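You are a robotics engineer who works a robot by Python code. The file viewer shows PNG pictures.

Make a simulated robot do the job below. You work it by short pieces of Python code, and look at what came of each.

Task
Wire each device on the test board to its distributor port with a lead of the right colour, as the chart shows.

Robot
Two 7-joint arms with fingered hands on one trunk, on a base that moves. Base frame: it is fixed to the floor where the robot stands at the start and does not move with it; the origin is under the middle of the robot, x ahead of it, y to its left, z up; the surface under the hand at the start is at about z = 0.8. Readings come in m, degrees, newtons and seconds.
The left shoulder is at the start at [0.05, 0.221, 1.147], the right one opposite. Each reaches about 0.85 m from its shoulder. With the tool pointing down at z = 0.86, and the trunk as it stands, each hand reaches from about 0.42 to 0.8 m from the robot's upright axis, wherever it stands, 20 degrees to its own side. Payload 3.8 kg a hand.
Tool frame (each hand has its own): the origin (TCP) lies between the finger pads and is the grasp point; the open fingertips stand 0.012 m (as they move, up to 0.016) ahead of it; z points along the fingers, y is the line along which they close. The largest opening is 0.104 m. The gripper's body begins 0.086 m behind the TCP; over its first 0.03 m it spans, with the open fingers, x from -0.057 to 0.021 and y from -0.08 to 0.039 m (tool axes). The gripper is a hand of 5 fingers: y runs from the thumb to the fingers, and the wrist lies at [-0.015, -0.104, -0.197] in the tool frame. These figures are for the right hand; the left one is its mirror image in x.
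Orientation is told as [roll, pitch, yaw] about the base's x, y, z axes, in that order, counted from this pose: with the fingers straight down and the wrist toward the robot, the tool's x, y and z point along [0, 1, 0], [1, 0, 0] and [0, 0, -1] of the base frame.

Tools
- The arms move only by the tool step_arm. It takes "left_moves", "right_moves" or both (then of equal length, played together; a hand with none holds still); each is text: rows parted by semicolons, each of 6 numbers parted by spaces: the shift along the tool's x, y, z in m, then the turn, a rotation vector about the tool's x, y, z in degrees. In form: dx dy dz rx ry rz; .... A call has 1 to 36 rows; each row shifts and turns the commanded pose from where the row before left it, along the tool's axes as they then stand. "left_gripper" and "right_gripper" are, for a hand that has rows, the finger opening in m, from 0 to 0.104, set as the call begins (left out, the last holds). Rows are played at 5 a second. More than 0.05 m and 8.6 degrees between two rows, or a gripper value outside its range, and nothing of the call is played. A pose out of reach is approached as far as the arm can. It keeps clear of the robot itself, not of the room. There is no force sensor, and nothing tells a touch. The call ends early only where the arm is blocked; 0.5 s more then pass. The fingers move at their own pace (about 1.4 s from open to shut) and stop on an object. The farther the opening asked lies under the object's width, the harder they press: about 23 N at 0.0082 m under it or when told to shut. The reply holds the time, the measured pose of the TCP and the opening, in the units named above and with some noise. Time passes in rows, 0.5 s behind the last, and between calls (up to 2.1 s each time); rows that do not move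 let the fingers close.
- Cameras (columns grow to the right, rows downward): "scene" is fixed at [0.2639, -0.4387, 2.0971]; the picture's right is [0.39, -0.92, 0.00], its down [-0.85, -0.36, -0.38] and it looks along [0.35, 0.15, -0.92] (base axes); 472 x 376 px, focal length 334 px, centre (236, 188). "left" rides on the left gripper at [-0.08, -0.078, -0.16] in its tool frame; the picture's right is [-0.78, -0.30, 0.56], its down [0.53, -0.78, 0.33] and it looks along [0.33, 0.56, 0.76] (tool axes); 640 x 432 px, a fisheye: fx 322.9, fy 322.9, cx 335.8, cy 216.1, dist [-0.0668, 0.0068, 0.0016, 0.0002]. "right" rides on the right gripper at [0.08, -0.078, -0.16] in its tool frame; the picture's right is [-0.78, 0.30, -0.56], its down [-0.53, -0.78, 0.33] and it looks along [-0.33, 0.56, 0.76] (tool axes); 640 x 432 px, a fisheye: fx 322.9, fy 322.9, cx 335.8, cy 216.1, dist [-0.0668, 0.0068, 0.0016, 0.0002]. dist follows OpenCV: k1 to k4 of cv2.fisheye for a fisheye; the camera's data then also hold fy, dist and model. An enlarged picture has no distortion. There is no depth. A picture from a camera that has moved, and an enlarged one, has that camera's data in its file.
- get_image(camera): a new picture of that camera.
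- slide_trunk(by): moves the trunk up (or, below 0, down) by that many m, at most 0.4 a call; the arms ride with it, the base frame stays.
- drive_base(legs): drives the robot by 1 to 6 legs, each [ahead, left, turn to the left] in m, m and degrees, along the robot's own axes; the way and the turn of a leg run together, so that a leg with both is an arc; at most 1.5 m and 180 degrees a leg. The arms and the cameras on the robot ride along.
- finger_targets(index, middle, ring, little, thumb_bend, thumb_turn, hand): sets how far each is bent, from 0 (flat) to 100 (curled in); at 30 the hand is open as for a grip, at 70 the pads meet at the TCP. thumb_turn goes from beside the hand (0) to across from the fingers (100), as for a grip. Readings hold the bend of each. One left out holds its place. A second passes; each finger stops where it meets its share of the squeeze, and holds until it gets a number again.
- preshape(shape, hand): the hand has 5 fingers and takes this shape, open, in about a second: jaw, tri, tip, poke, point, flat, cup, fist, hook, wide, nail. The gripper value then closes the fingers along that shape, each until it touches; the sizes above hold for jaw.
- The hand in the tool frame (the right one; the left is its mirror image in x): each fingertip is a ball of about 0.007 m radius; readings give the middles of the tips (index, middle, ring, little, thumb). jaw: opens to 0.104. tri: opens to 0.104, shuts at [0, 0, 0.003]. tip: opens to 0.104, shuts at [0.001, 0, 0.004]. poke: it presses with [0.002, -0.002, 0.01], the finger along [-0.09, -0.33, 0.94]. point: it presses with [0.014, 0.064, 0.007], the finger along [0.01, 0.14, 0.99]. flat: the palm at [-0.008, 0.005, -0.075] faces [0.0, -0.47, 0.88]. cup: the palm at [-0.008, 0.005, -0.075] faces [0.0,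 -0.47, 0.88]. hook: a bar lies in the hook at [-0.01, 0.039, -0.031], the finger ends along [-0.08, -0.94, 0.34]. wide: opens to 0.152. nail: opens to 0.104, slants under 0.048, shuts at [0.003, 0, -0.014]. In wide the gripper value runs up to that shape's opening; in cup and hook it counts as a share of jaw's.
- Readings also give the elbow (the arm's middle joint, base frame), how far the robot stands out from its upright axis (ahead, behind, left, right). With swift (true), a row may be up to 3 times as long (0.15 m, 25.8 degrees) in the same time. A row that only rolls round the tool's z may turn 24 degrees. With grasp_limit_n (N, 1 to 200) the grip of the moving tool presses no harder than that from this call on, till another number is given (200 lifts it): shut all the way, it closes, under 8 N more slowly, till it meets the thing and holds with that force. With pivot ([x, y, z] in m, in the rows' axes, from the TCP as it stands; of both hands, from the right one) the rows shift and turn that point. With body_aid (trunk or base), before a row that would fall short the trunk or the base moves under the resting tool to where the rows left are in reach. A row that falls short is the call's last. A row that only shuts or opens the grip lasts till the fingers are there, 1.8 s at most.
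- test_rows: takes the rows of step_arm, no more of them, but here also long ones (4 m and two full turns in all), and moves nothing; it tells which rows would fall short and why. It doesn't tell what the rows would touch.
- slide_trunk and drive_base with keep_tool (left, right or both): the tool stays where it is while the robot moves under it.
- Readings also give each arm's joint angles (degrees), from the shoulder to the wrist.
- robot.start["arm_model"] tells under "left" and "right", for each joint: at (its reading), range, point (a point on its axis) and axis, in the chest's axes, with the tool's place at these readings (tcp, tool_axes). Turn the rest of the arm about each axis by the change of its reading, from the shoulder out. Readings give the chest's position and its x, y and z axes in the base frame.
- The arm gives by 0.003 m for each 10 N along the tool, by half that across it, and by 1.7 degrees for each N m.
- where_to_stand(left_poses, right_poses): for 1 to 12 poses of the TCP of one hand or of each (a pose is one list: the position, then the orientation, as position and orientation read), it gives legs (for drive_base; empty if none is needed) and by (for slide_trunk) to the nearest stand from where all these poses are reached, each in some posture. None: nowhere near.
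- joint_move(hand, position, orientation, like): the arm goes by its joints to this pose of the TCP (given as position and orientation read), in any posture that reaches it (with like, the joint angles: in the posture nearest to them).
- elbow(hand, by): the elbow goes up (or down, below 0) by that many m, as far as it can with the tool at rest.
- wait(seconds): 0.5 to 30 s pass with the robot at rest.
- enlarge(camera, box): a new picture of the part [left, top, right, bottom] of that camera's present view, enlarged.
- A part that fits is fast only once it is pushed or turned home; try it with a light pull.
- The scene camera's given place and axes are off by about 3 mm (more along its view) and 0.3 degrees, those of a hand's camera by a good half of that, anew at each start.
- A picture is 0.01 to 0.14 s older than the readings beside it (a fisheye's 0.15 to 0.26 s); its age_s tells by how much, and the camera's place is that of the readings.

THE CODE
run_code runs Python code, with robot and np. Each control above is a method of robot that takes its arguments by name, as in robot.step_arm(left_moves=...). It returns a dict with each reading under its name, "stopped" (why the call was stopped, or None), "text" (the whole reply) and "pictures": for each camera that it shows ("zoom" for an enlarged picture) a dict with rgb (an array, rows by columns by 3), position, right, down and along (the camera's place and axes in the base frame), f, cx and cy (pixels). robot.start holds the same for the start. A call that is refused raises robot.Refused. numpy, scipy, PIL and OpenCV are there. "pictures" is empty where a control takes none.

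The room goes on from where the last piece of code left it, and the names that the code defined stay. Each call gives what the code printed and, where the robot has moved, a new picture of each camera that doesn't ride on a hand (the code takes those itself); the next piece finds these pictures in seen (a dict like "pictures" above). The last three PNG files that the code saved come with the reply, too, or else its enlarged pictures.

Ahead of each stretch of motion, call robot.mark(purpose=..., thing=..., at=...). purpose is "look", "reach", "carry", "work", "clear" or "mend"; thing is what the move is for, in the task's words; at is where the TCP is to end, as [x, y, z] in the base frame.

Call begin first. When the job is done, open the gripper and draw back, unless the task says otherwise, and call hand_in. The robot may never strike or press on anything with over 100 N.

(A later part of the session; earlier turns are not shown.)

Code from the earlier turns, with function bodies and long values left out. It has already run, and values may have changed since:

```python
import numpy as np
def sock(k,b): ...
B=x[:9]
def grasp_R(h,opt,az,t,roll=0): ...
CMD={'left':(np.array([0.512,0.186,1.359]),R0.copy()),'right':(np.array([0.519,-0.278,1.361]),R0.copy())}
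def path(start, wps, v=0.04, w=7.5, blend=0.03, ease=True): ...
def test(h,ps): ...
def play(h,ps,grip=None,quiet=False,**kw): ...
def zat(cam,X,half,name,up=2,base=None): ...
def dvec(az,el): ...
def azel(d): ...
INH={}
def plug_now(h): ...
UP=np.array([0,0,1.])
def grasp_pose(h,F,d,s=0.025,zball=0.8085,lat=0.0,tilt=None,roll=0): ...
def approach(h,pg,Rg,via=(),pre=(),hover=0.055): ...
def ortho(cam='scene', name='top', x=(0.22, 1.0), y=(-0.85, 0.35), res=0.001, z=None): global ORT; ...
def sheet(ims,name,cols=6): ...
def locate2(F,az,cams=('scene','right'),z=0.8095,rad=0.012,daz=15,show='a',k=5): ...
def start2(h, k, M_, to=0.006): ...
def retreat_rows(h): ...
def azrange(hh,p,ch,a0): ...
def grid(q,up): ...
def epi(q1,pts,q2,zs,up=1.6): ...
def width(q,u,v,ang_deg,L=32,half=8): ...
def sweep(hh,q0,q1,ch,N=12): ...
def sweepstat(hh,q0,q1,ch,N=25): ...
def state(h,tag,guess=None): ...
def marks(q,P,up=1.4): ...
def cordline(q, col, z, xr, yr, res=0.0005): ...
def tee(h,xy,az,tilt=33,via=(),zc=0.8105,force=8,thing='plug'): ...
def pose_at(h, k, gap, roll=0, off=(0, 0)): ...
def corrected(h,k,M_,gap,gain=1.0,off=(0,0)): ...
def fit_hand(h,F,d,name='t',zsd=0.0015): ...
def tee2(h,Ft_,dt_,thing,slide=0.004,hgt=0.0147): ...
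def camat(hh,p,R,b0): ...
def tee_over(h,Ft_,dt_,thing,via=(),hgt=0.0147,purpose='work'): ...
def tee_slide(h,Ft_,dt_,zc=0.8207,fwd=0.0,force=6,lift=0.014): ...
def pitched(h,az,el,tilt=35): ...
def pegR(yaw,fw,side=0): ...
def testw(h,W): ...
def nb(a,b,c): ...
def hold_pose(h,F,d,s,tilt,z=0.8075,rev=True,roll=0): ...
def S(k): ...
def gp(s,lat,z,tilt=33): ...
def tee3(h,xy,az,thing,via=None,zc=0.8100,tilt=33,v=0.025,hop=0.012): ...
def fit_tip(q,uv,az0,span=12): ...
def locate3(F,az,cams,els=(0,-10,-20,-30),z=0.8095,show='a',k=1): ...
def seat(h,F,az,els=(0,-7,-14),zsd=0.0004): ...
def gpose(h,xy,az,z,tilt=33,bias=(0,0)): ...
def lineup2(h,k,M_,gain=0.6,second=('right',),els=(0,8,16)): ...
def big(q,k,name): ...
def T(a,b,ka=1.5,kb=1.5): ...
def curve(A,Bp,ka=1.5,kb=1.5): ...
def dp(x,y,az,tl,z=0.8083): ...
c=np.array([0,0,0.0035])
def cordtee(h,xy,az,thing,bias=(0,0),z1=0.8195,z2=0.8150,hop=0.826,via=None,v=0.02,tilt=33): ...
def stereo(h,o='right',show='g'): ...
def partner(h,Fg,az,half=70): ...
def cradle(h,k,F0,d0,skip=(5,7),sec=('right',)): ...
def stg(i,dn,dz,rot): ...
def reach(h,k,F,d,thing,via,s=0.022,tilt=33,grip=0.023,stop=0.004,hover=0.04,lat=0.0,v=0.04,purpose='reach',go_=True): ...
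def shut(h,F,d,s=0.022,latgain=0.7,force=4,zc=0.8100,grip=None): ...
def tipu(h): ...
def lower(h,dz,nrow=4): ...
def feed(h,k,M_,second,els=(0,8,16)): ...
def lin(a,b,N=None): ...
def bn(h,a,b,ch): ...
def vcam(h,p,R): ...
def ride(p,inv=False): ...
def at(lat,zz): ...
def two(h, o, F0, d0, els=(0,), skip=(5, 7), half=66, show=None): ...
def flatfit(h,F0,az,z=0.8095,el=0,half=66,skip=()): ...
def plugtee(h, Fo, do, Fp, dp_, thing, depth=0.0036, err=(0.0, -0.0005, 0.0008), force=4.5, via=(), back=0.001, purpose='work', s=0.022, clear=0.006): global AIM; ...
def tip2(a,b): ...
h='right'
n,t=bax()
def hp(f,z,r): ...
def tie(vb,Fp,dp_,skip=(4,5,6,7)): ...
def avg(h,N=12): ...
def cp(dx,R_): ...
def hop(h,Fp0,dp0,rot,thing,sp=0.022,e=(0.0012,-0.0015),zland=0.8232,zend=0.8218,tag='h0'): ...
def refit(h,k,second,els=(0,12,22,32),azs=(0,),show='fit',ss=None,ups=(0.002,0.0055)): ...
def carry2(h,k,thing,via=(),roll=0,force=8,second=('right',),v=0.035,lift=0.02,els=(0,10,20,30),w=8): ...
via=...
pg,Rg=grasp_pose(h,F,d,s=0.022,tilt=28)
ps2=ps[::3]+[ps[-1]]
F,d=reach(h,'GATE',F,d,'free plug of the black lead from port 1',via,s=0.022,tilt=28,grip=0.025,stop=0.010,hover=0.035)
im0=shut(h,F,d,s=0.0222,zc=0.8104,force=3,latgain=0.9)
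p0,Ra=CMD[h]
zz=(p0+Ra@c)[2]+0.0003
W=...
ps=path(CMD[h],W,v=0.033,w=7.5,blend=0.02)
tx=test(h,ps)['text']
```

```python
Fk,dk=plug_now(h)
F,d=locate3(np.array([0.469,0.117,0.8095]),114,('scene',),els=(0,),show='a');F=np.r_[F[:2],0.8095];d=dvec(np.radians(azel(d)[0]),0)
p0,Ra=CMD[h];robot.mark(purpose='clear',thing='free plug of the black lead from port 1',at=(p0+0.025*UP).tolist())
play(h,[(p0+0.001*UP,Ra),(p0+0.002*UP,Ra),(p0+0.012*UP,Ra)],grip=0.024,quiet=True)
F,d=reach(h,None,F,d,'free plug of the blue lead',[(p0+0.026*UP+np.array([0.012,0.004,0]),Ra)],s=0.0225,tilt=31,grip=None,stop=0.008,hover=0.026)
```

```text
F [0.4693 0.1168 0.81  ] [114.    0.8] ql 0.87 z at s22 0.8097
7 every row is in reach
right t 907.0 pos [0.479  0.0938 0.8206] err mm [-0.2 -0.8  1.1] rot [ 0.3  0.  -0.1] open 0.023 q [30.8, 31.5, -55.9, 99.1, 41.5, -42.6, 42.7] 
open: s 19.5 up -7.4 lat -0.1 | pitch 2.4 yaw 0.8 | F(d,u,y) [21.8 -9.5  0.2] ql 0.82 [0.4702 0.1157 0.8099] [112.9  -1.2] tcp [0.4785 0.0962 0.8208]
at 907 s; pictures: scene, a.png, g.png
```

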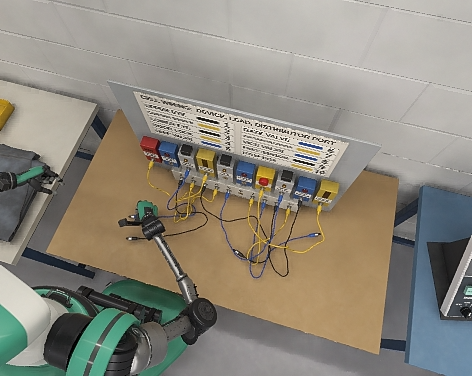

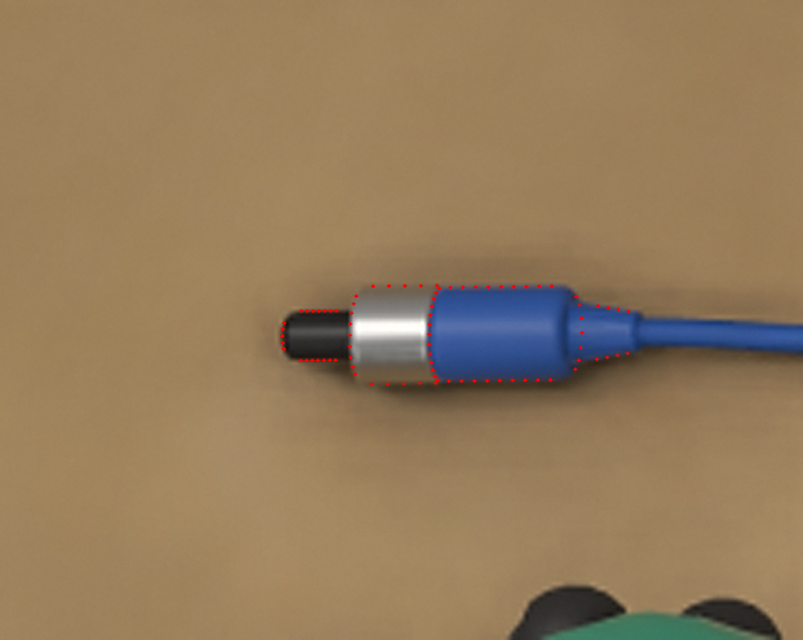

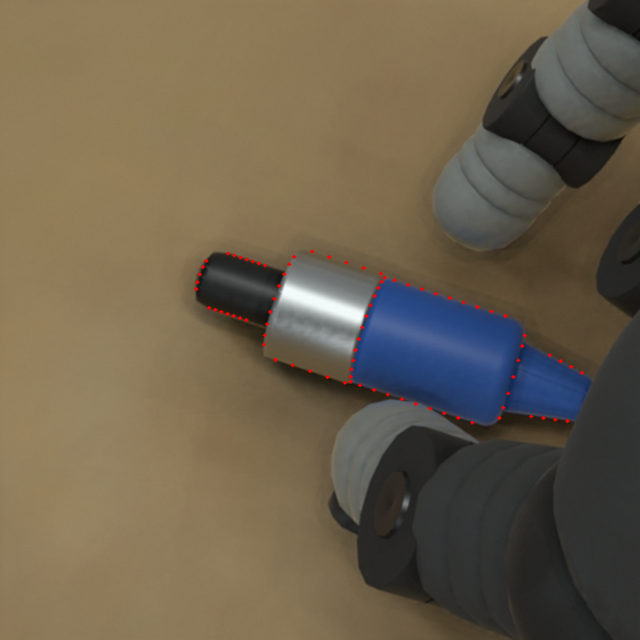

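```python
im0=shut(h,F,d,s=0.0225,zc=0.8104,force=3,latgain=0.9)
p0,Ra=CMD[h];zz=(p0+Ra@c)[2]+0.0003
ps=path(CMD[h],[dp(0.441,0.166,117,31,zz)],v=0.016,w=6);tx=test(h,ps)['text'];print(len(ps),tx.split('\n')[0])
robot.mark(purpose='work',thing='blue lead, slack drawn out of the knot',at=ps[-1][0].tolist())
play(h,ps+[ps[-1]]*2,grip=0.0,grasp_limit_n=4);im1=state(h,'pulled');sheet([im0,im1],'g',2);big(zat('left',(0.58,-0.04,0.85),68,'t3',0),1.9,'b');ortho('scene','top',x=(0.33,0.78),y=(-0.3,0.25),res=0.0005)
```

```text
closed s 23.0 up 1.7 lat -2.4 | pitch 2.5 yaw 1.0 | F(d,u,y) [24.9 -0.1 -2. ] ql 0.52 z 0.8113 cmd 0.8104 [0.0009 0.0101 0.004 ] [ 0.0009 -0.015   0.0031]
7 every row is in reach
right t 910.8 pos [0.4432 0.1609 0.8122] err mm [ 1.4 -3.5  1.5] rot [ 0.  -0.1  0. ] open 0.0071 q [30.7, 22.3, -60.1, 96.4, 33.0, -44.6, 46.6] 
pulled s 22.4 up 1.8 lat -2.4 | pitch 2.2 yaw -2.1 | F(d,u,y) [24.2 -0.3 -3.2] ql 0.50 z 0.8122 cmd 0.8107 [0.0009 0.0101 0.004 ] [-0.0001 -0.0152  0.0037]
at 912 s; pictures: scene, g.png, b.png, top.png
```

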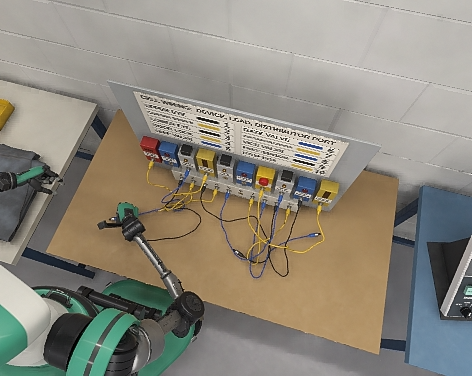

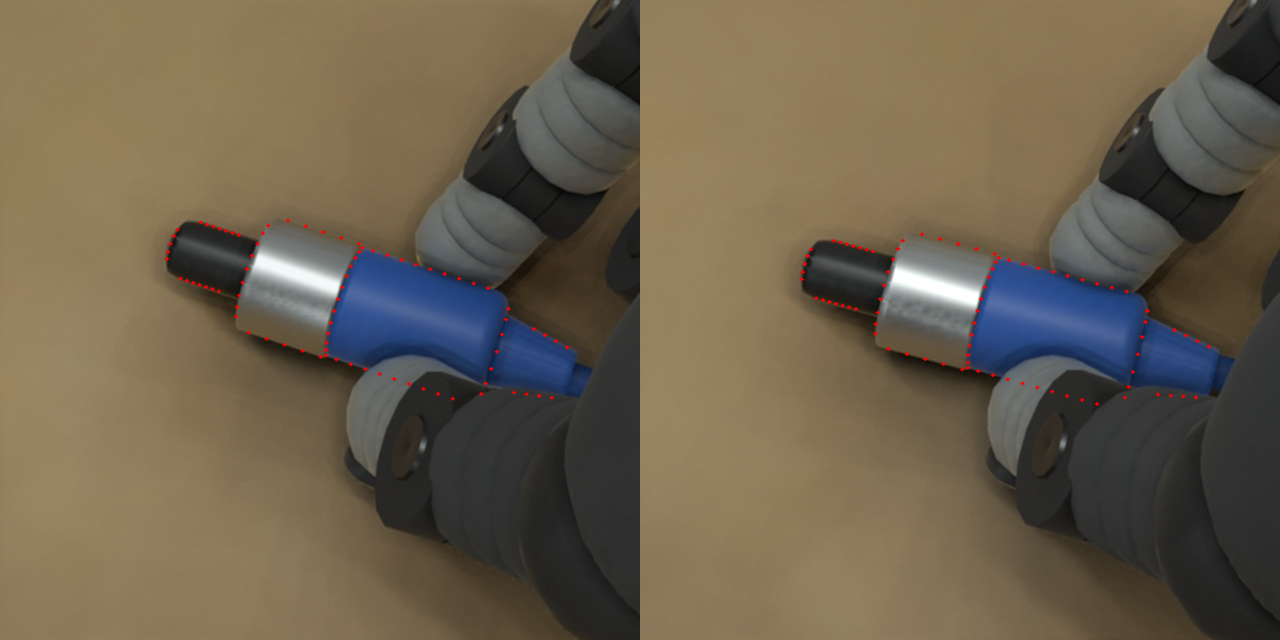

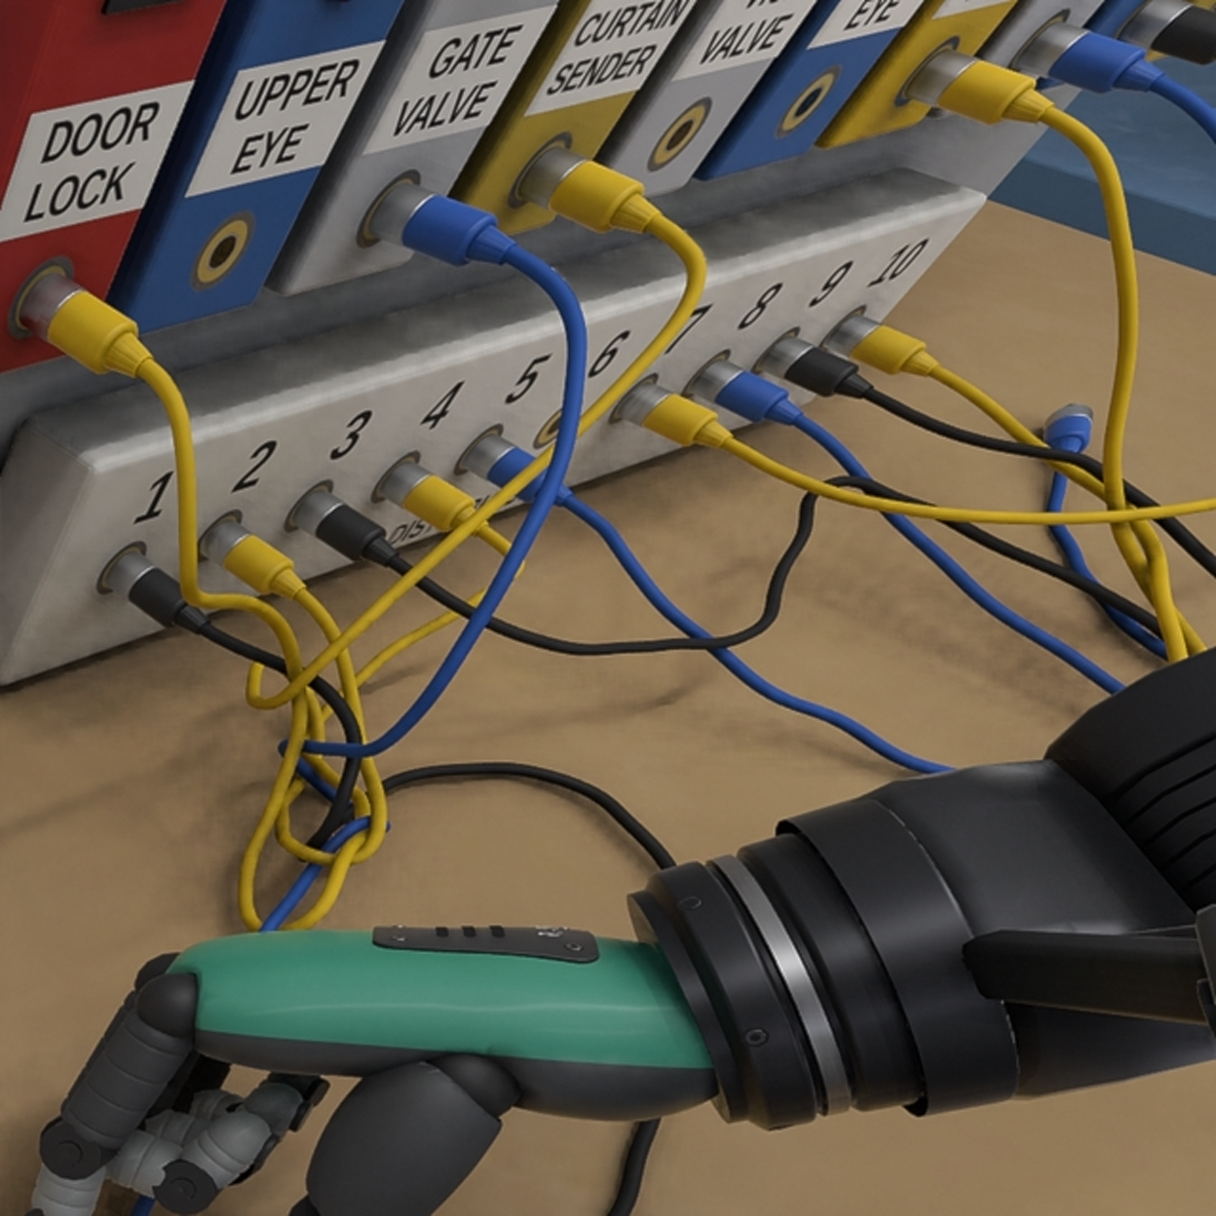

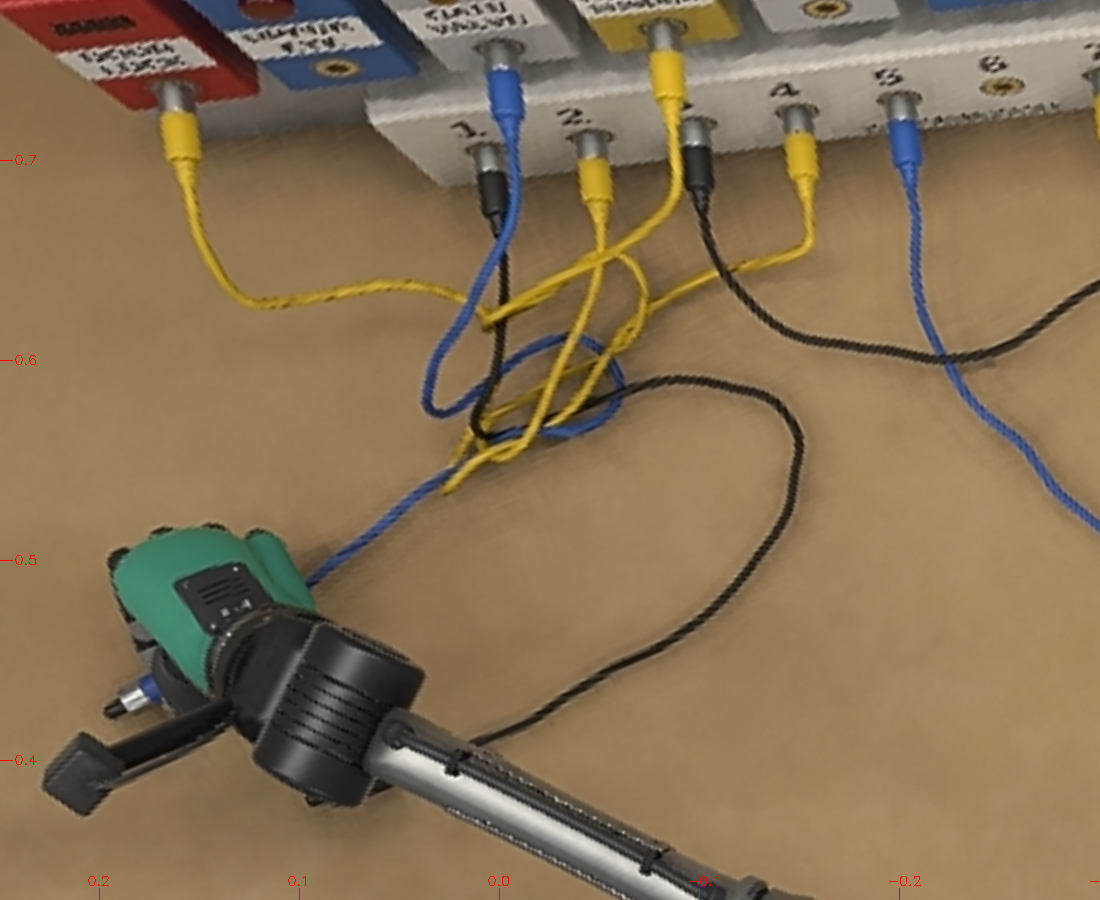

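```python
ps=path(CMD[h],[dp(0.416,0.210,119,31,zz)],v=0.011,w=6);tx=test(h,ps)['text'];print(len(ps),tx.split('\n')[0])
robot.mark(purpose='work',thing='blue lead, slack drawn out of the knot',at=ps[-1][0].tolist())
play(h,ps+[ps[-1]]*2,grip=0.0,grasp_limit_n=4);im1=state(h,'pulled');sheet([im1],'g',2);big(zat('left',(0.58,-0.04,0.85),68,'t3',0),1.9,'b');ortho('scene','top',x=(0.33,0.78),y=(-0.3,0.28),res=0.0005)
```

```text
6 every row is in reach
right t 913.4 pos [0.4176 0.2061 0.8126] err mm [ 0.7 -2.3  1.9] rot [-0.1 -0.4 -0.2] open 0.0076 q [29.9, 15.5, -62.1, 94.3, 27.3, -46.7, 48.8] 
pulled s 21.2 up 2.4 lat -2.4 | pitch -1.4 yaw -5.3 | F(d,u,y) [22.9 -1.  -4.4] ql 0.56 z 0.8126 cmd 0.8107 [0.0001 0.0114 0.0052] [ 0.0005 -0.0127  0.0029]
at 914 s; pictures: scene, g.png, b.png, top.png
```

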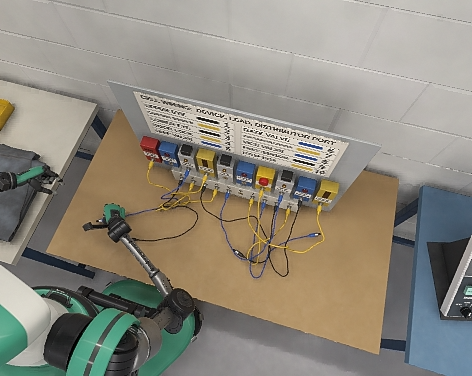

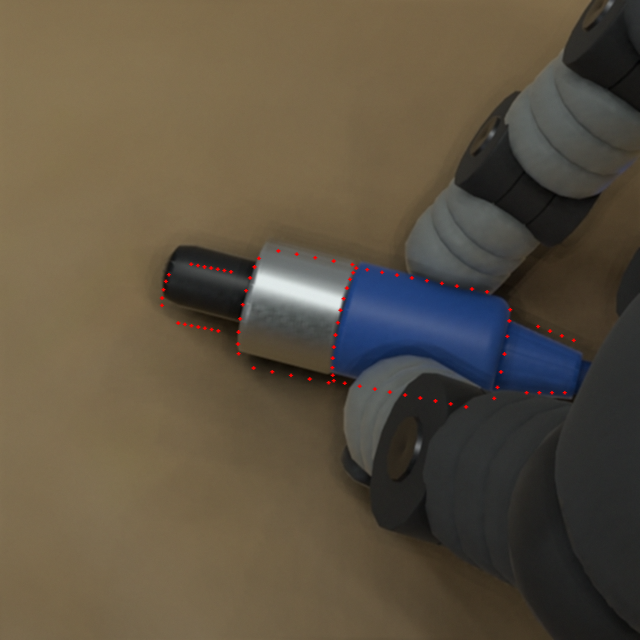

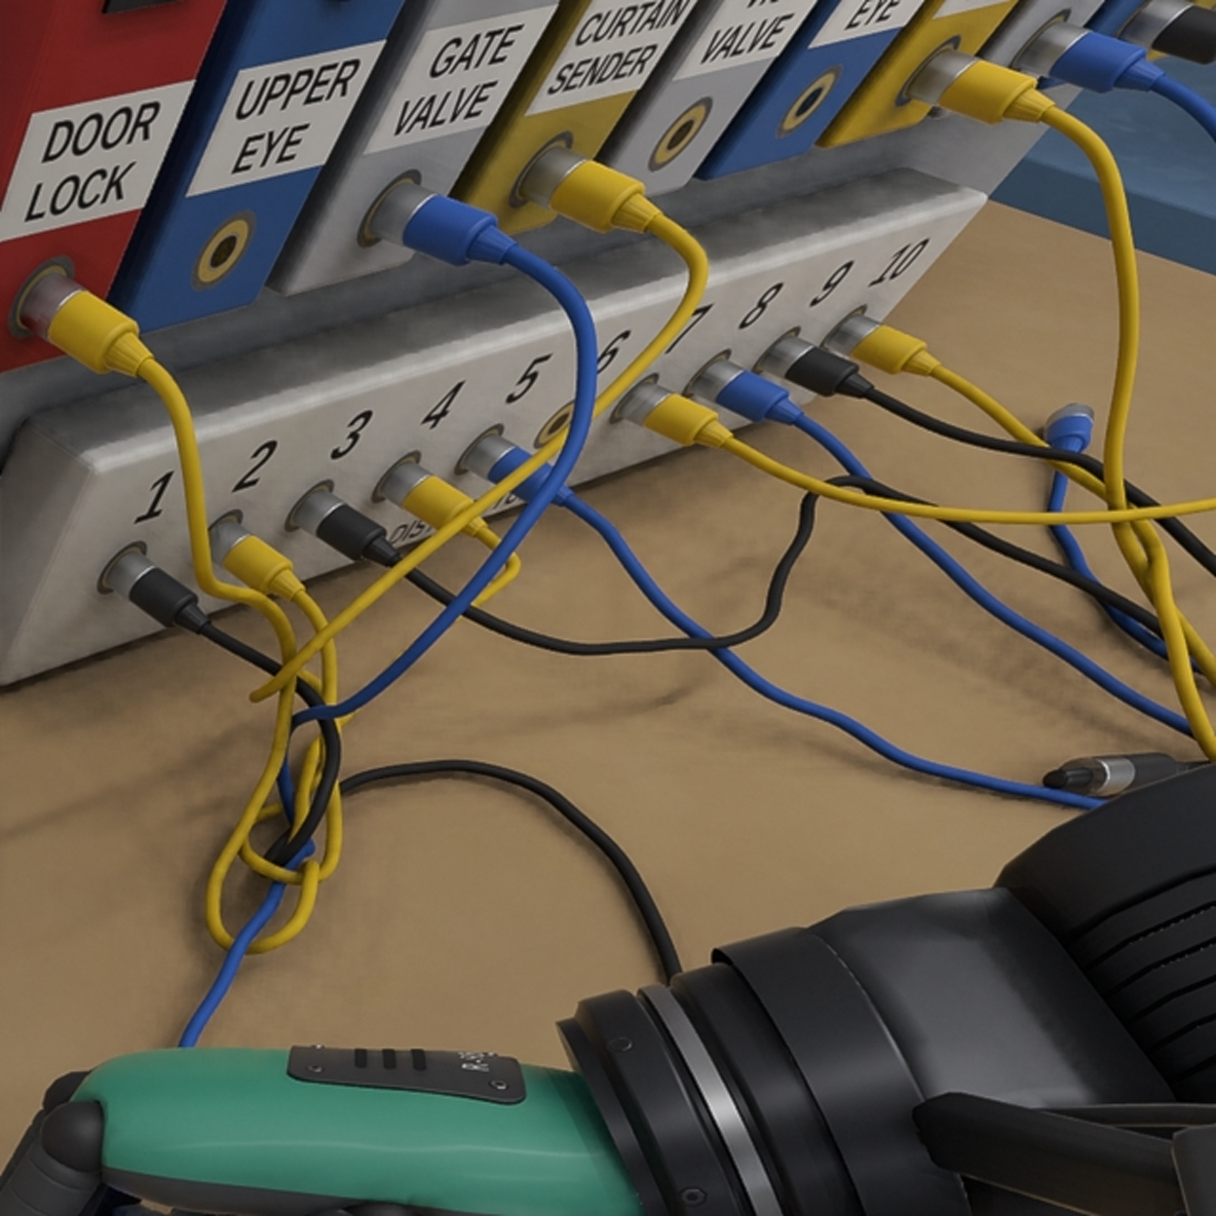

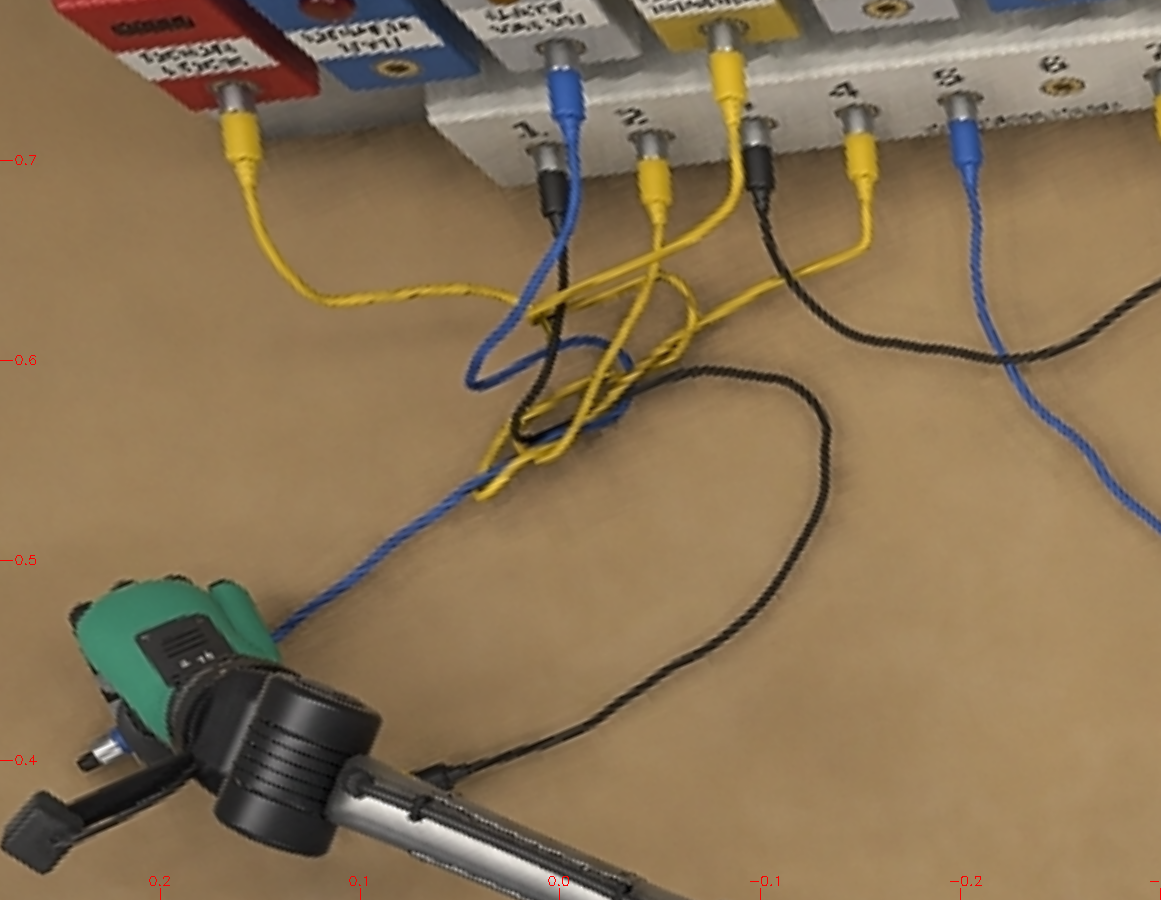

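```python
W=[dp(0.405,0.165,135,31,zz),dp(0.415,0.102,136,31,zz)]
ps=path(CMD[h],W,v=0.022,w=7,blend=0.015);tx=test(h,ps)['text'];print(len(ps),tx.split('\n')[0])
robot.mark(purpose='carry',thing='plug of the blue lead, to a rest on the black plug',at=ps[-1][0].tolist())
play(h,ps+[ps[-1]]*2,grip=0.0,grasp_limit_n=4);im1=state(h,'dragged');Fp1,dp1,im2=flatfit(h,np.array([0.384,0.080,0.8095]),105,half=80,skip=(5,7));sheet([im1,im2],'g',2);ortho('scene','top',x=(0.3,0.75),y=(-0.3,0.28),res=0.0006);big(zat('left',(0.47,0.04,0.82),90,'t3',0),1.5,'b')
```

```text
7 every row is in reach
right t 915.5 pos [0.4182 0.0996 0.8131] err mm [ 1.9 -1.1  2.4] rot [ 0.1 -0.4 -0.1] open 0.0079 q [36.8, 35.0, -65.0, 98.7, 66.3, -41.1, 14.8] 
dragged s 22.2 up 2.4 lat -2.8 | pitch -1.0 yaw -1.1 | F(d,u,y) [24.2 -0.9 -3.2] ql 0.52 z 0.8131 cmd 0.8107 [0.0006 0.0096 0.0041] [ 0.0019 -0.0143  0.0031]
fit [0.3832 0.0841 0.8096] [115.9  -0. ] ql 0.57
at 916 s; pictures: scene, g.png, top.png, b.png
```

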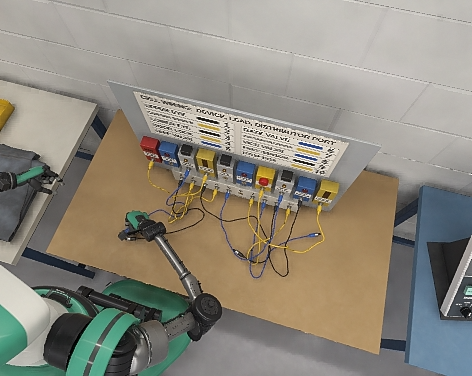

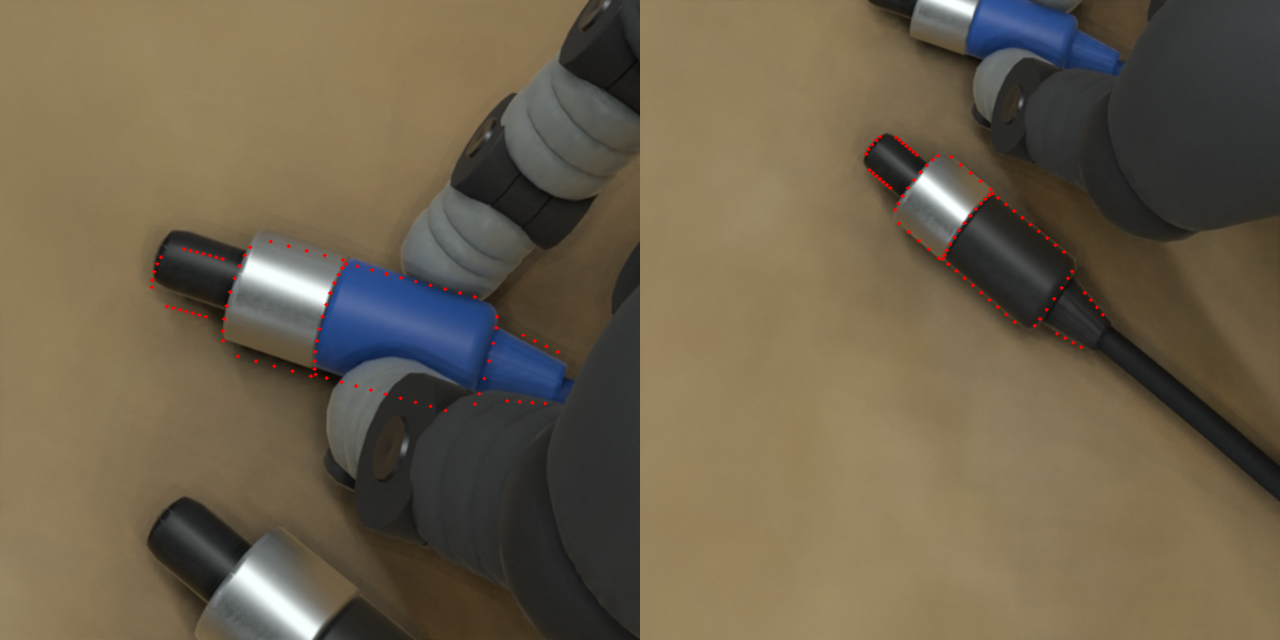

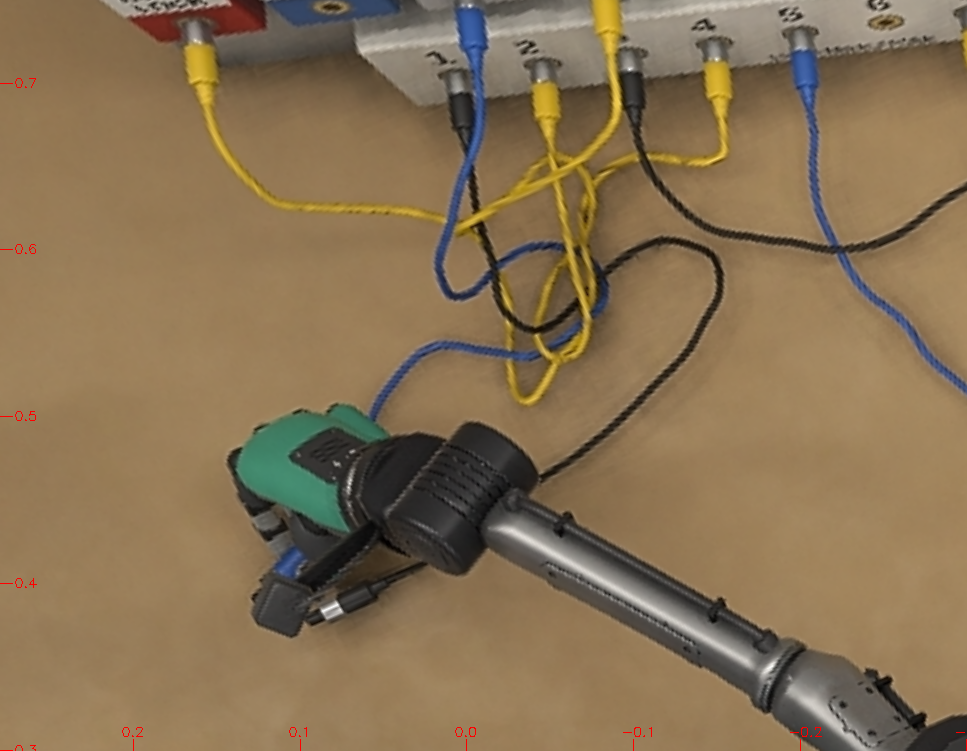

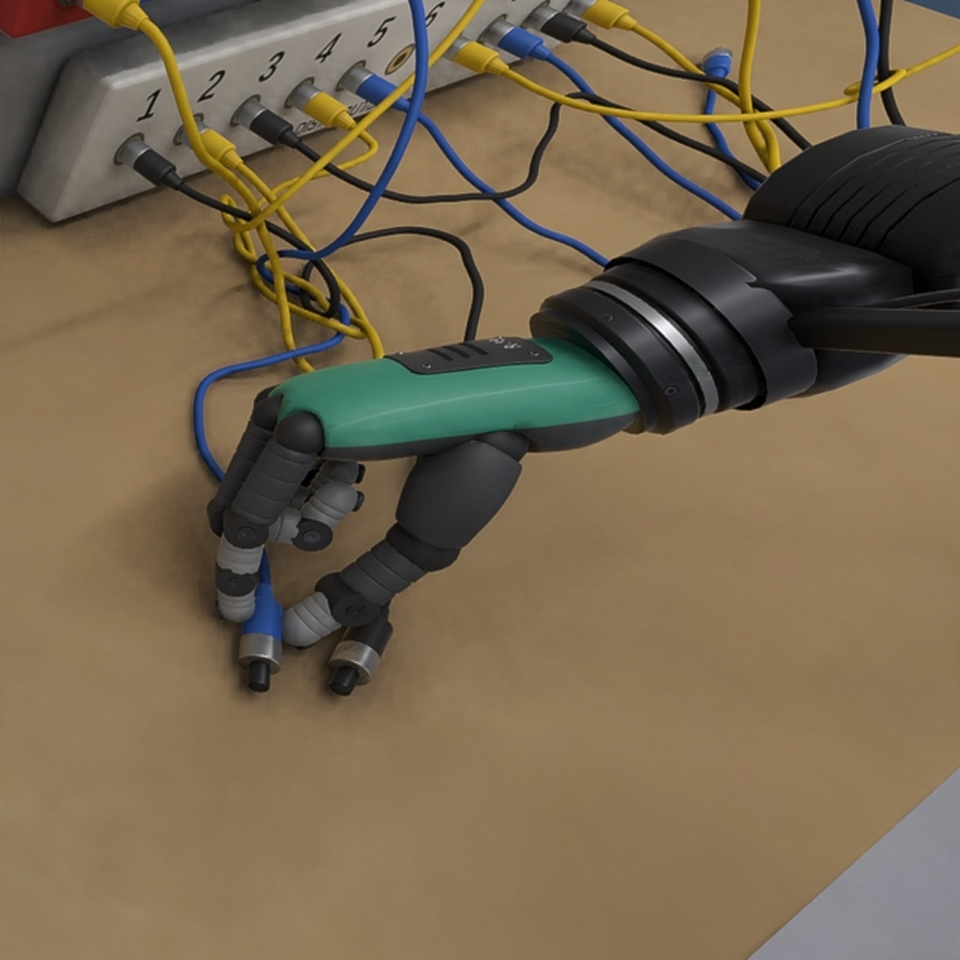

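```python
t_=np.radians(32);dt0=np.array([np.cos(t_),0.0,np.sin(t_)]);INH[h]=(c+np.array([0,-0.002,0])+0.023*dt0+0.002*np.array([np.sin(t_),0,-np.cos(t_)]),dt0)
im=hop(h,Fp1,dp1,5,'plug of the blue lead',sp=0.021,e=(0.0015,-0.0008),zend=0.8206)
if im is not None:sheet([im],'g')
big(zat('left',Fp1-0.02*dp1+0.01*UP,24,'t3',0),1.5,'b')
```

```text
hop 0.04344564843154274 [-0.0019  0.002   0.0004]
right t 917.2 pos [0.395  0.0622 0.8262] err mm [ 0.3 -0.8  3. ] rot [ 0.1  0.1 -0.1] open 0.0072 q [35.8, 42.3, -63.8, 104.9, 73.9, -43.2, 7.4] 
off [-0.0012 -0.    ]
right t 918.4 pos [0.3956 0.0614 0.8198] err mm [ 0.9 -1.6 -0.8] rot [-0.1  0.2 -0.2] open 0.0094 q [35.6, 42.2, -64.0, 104.5, 73.8, -42.9, 7.0] 
rest s 22.0 up 6.3 lat -3.0 | pitch -1.9 yaw -5.5 | F(d,u,y) [23.8  2.7 -5.1] ql 0.58 z 0.8198 cmd 0.8206 [0.0006 0.0096 0.0041] [ 0.0014 -0.0146  0.0034]
tips u 0.4 [0.3938 0.064  0.8209]
at 918 s; pictures: scene, g.png, b.png
```

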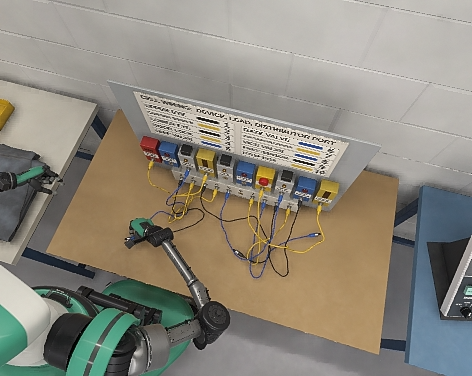

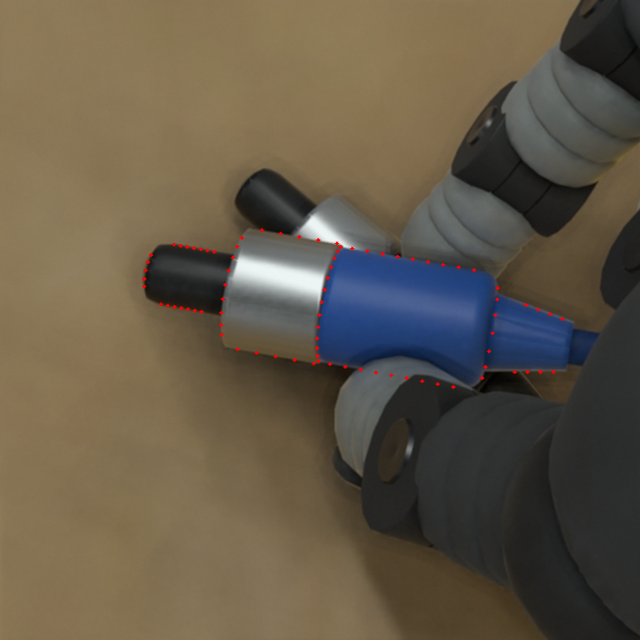

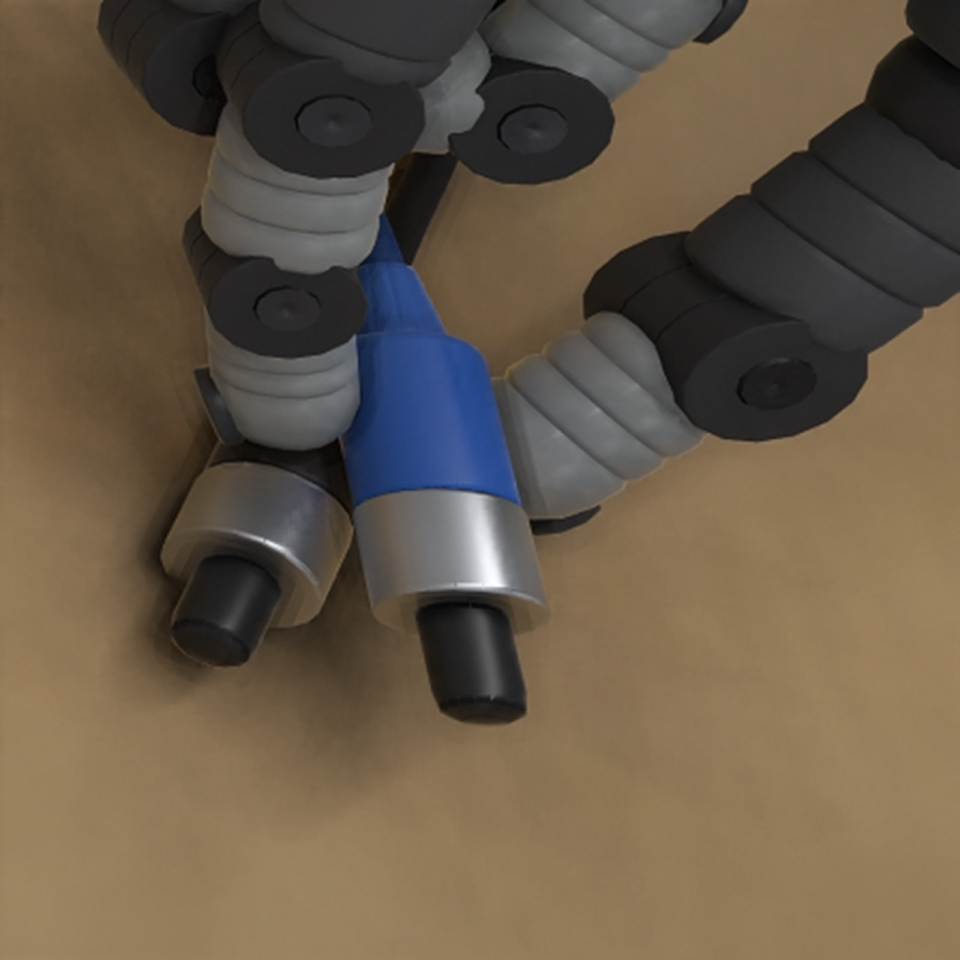

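```python
k=6;INH[h]=(INH[h][0]-0.001*np.array([np.sin(np.radians(35)),0,-np.cos(np.radians(35))]),INH[h][1]);p0,Ra=CMD[h]
W=[(p0+0.02*UP,Ra),(np.array([0.415,0.03,0.895]),grasp_R(h,'B',114,31,0)),(np.array([0.44,-0.045,0.945]),grasp_R(h,'B',75,32,0)),(np.array([0.48,-0.135,0.955]),grasp_R(h,'B',40,33,2)),(np.array([0.55,-0.218,0.922]),grasp_R(h,'B',12,34,5))]
ps=path(CMD[h],W,v=0.036,w=8,blend=0.025);tx=test(h,ps)['text'];print(len(ps),tx.split('\n')[0])
if tx.startswith('every'):
    robot.mark(purpose='carry',thing='blue lead to port 6',at=(sock(6,B)-0.04*n).tolist())
    r=play(h,[CMD[h]]+ps+[ps[-1]]*2,grip=0.0,grasp_limit_n=6);print(np.array(r[h+'_fingertips'])[[0,4]])
    im=state(h,'swung');sheet([im],'g');big(zat('left',(0.55,-0.13,0.86),70,'t3',0),1.9,'b');ortho('scene','top',x=(0.3,0.78),y=(-0.4,0.18),res=0.0006)
```

```text
18 every row is in reach
right t 923.1 pos [ 0.5519 -0.2198  0.9232] err mm [ 1.9 -1.8  1.2] rot [-0.1 -0.1 -0. ] open 0.0066 q [17.0, 44.0, -29.2, 120.8, 1.5, -97.9, 130.0] 
[[ 0.0007  0.0095  0.0057]
 [ 0.0022 -0.014   0.0032]]
swung s 23.4 up 6.8 lat -2.0 | pitch 6.8 yaw 0.5 | F(d,u,y) [24.5  6.7 -1.8] ql 0.60 z 0.9232 cmd 0.9220 [0.0007 0.0095 0.0057] [ 0.0022 -0.014   0.0032]
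at 924 s; pictures: scene, g.png, b.png, top.png
```

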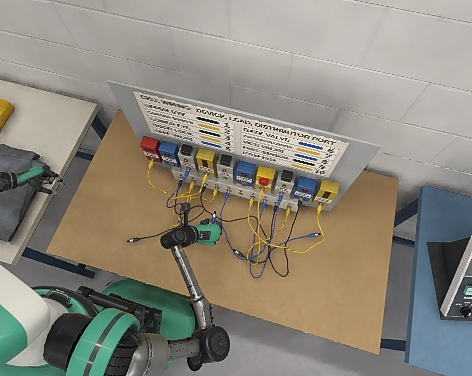

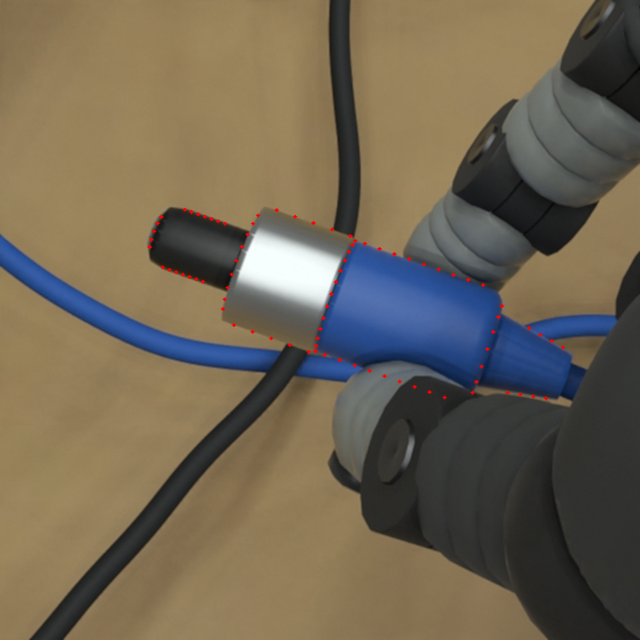

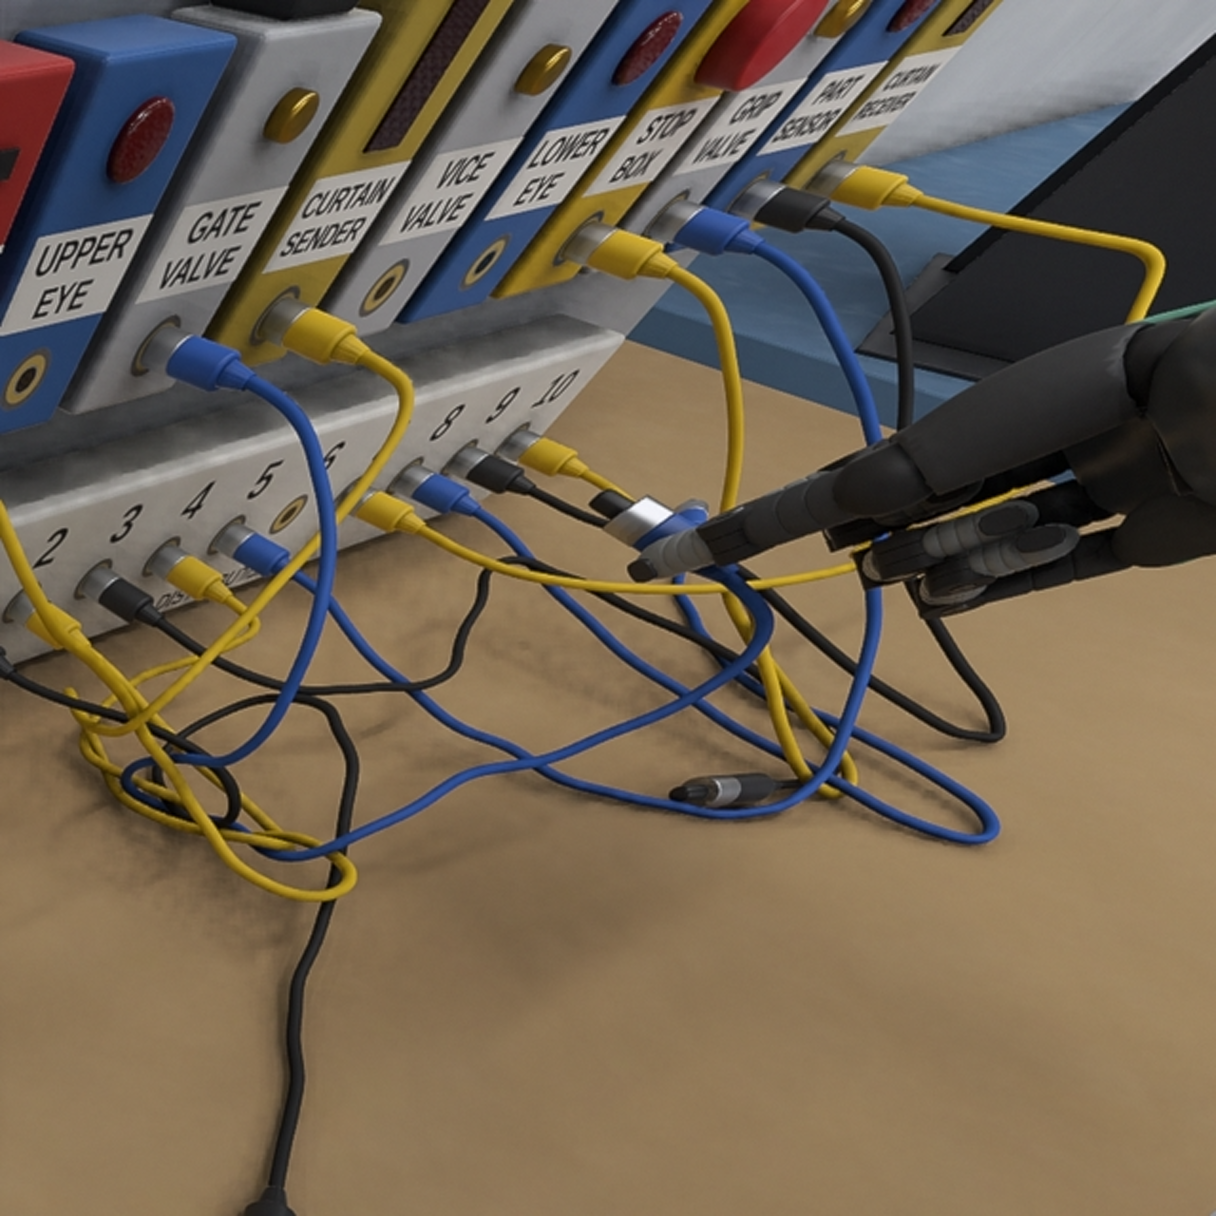

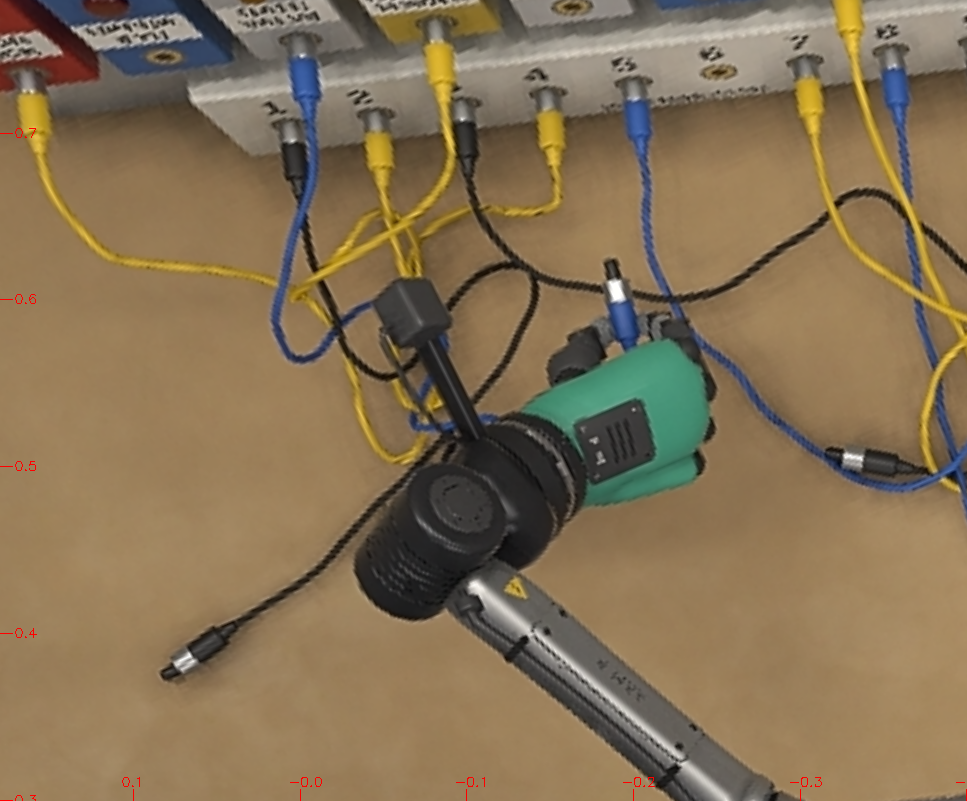

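```python
INH[h]=(INH[h][0]-0.0015*np.array([np.sin(np.radians(35)),0,-np.cos(np.radians(35))]),INH[h][1])
via=[(np.array([0.60,-0.285,0.895]),grasp_R(h,'B',2,34,7)),(np.array([0.632,-0.298,0.878]),grasp_R(h,'B',2,34,8))]
M_=carry2(h,k,'blue lead',via=via,roll=8,force=6,lift=0.0005,second=('left',),v=0.024)
big(zat('left',(0.60,-0.13,0.86),60,'t3',0),1.9,'b')
```

```text
11 every row is in reach
right t 926.5 pos [ 0.6716 -0.2678  0.8466] err mm [-0.2 -0.6  0.9] rot [-0.   0.1 -0. ] open 0.0081 q [30.7, 33.1, -30.2, 83.3, 1.8, -78.0, 124.4] 
tips [0.0014 0.0094 0.0036] [ 0.0004 -0.014   0.0031]
ring [-21.2  -1.7  -2.6] tip [-9.9 -2.1 -2.5] az/el [-1.9  0.5] ql 0.50 s 22.9 up 4.8 lat -1.9 | pitch 2.9 yaw 3.0 | F(d,u,y) [24.7  3.1 -0.7] | tool-cmd [2.8 0.7 1.7]
at 929 s; pictures: scene, fit.png, b.png
```

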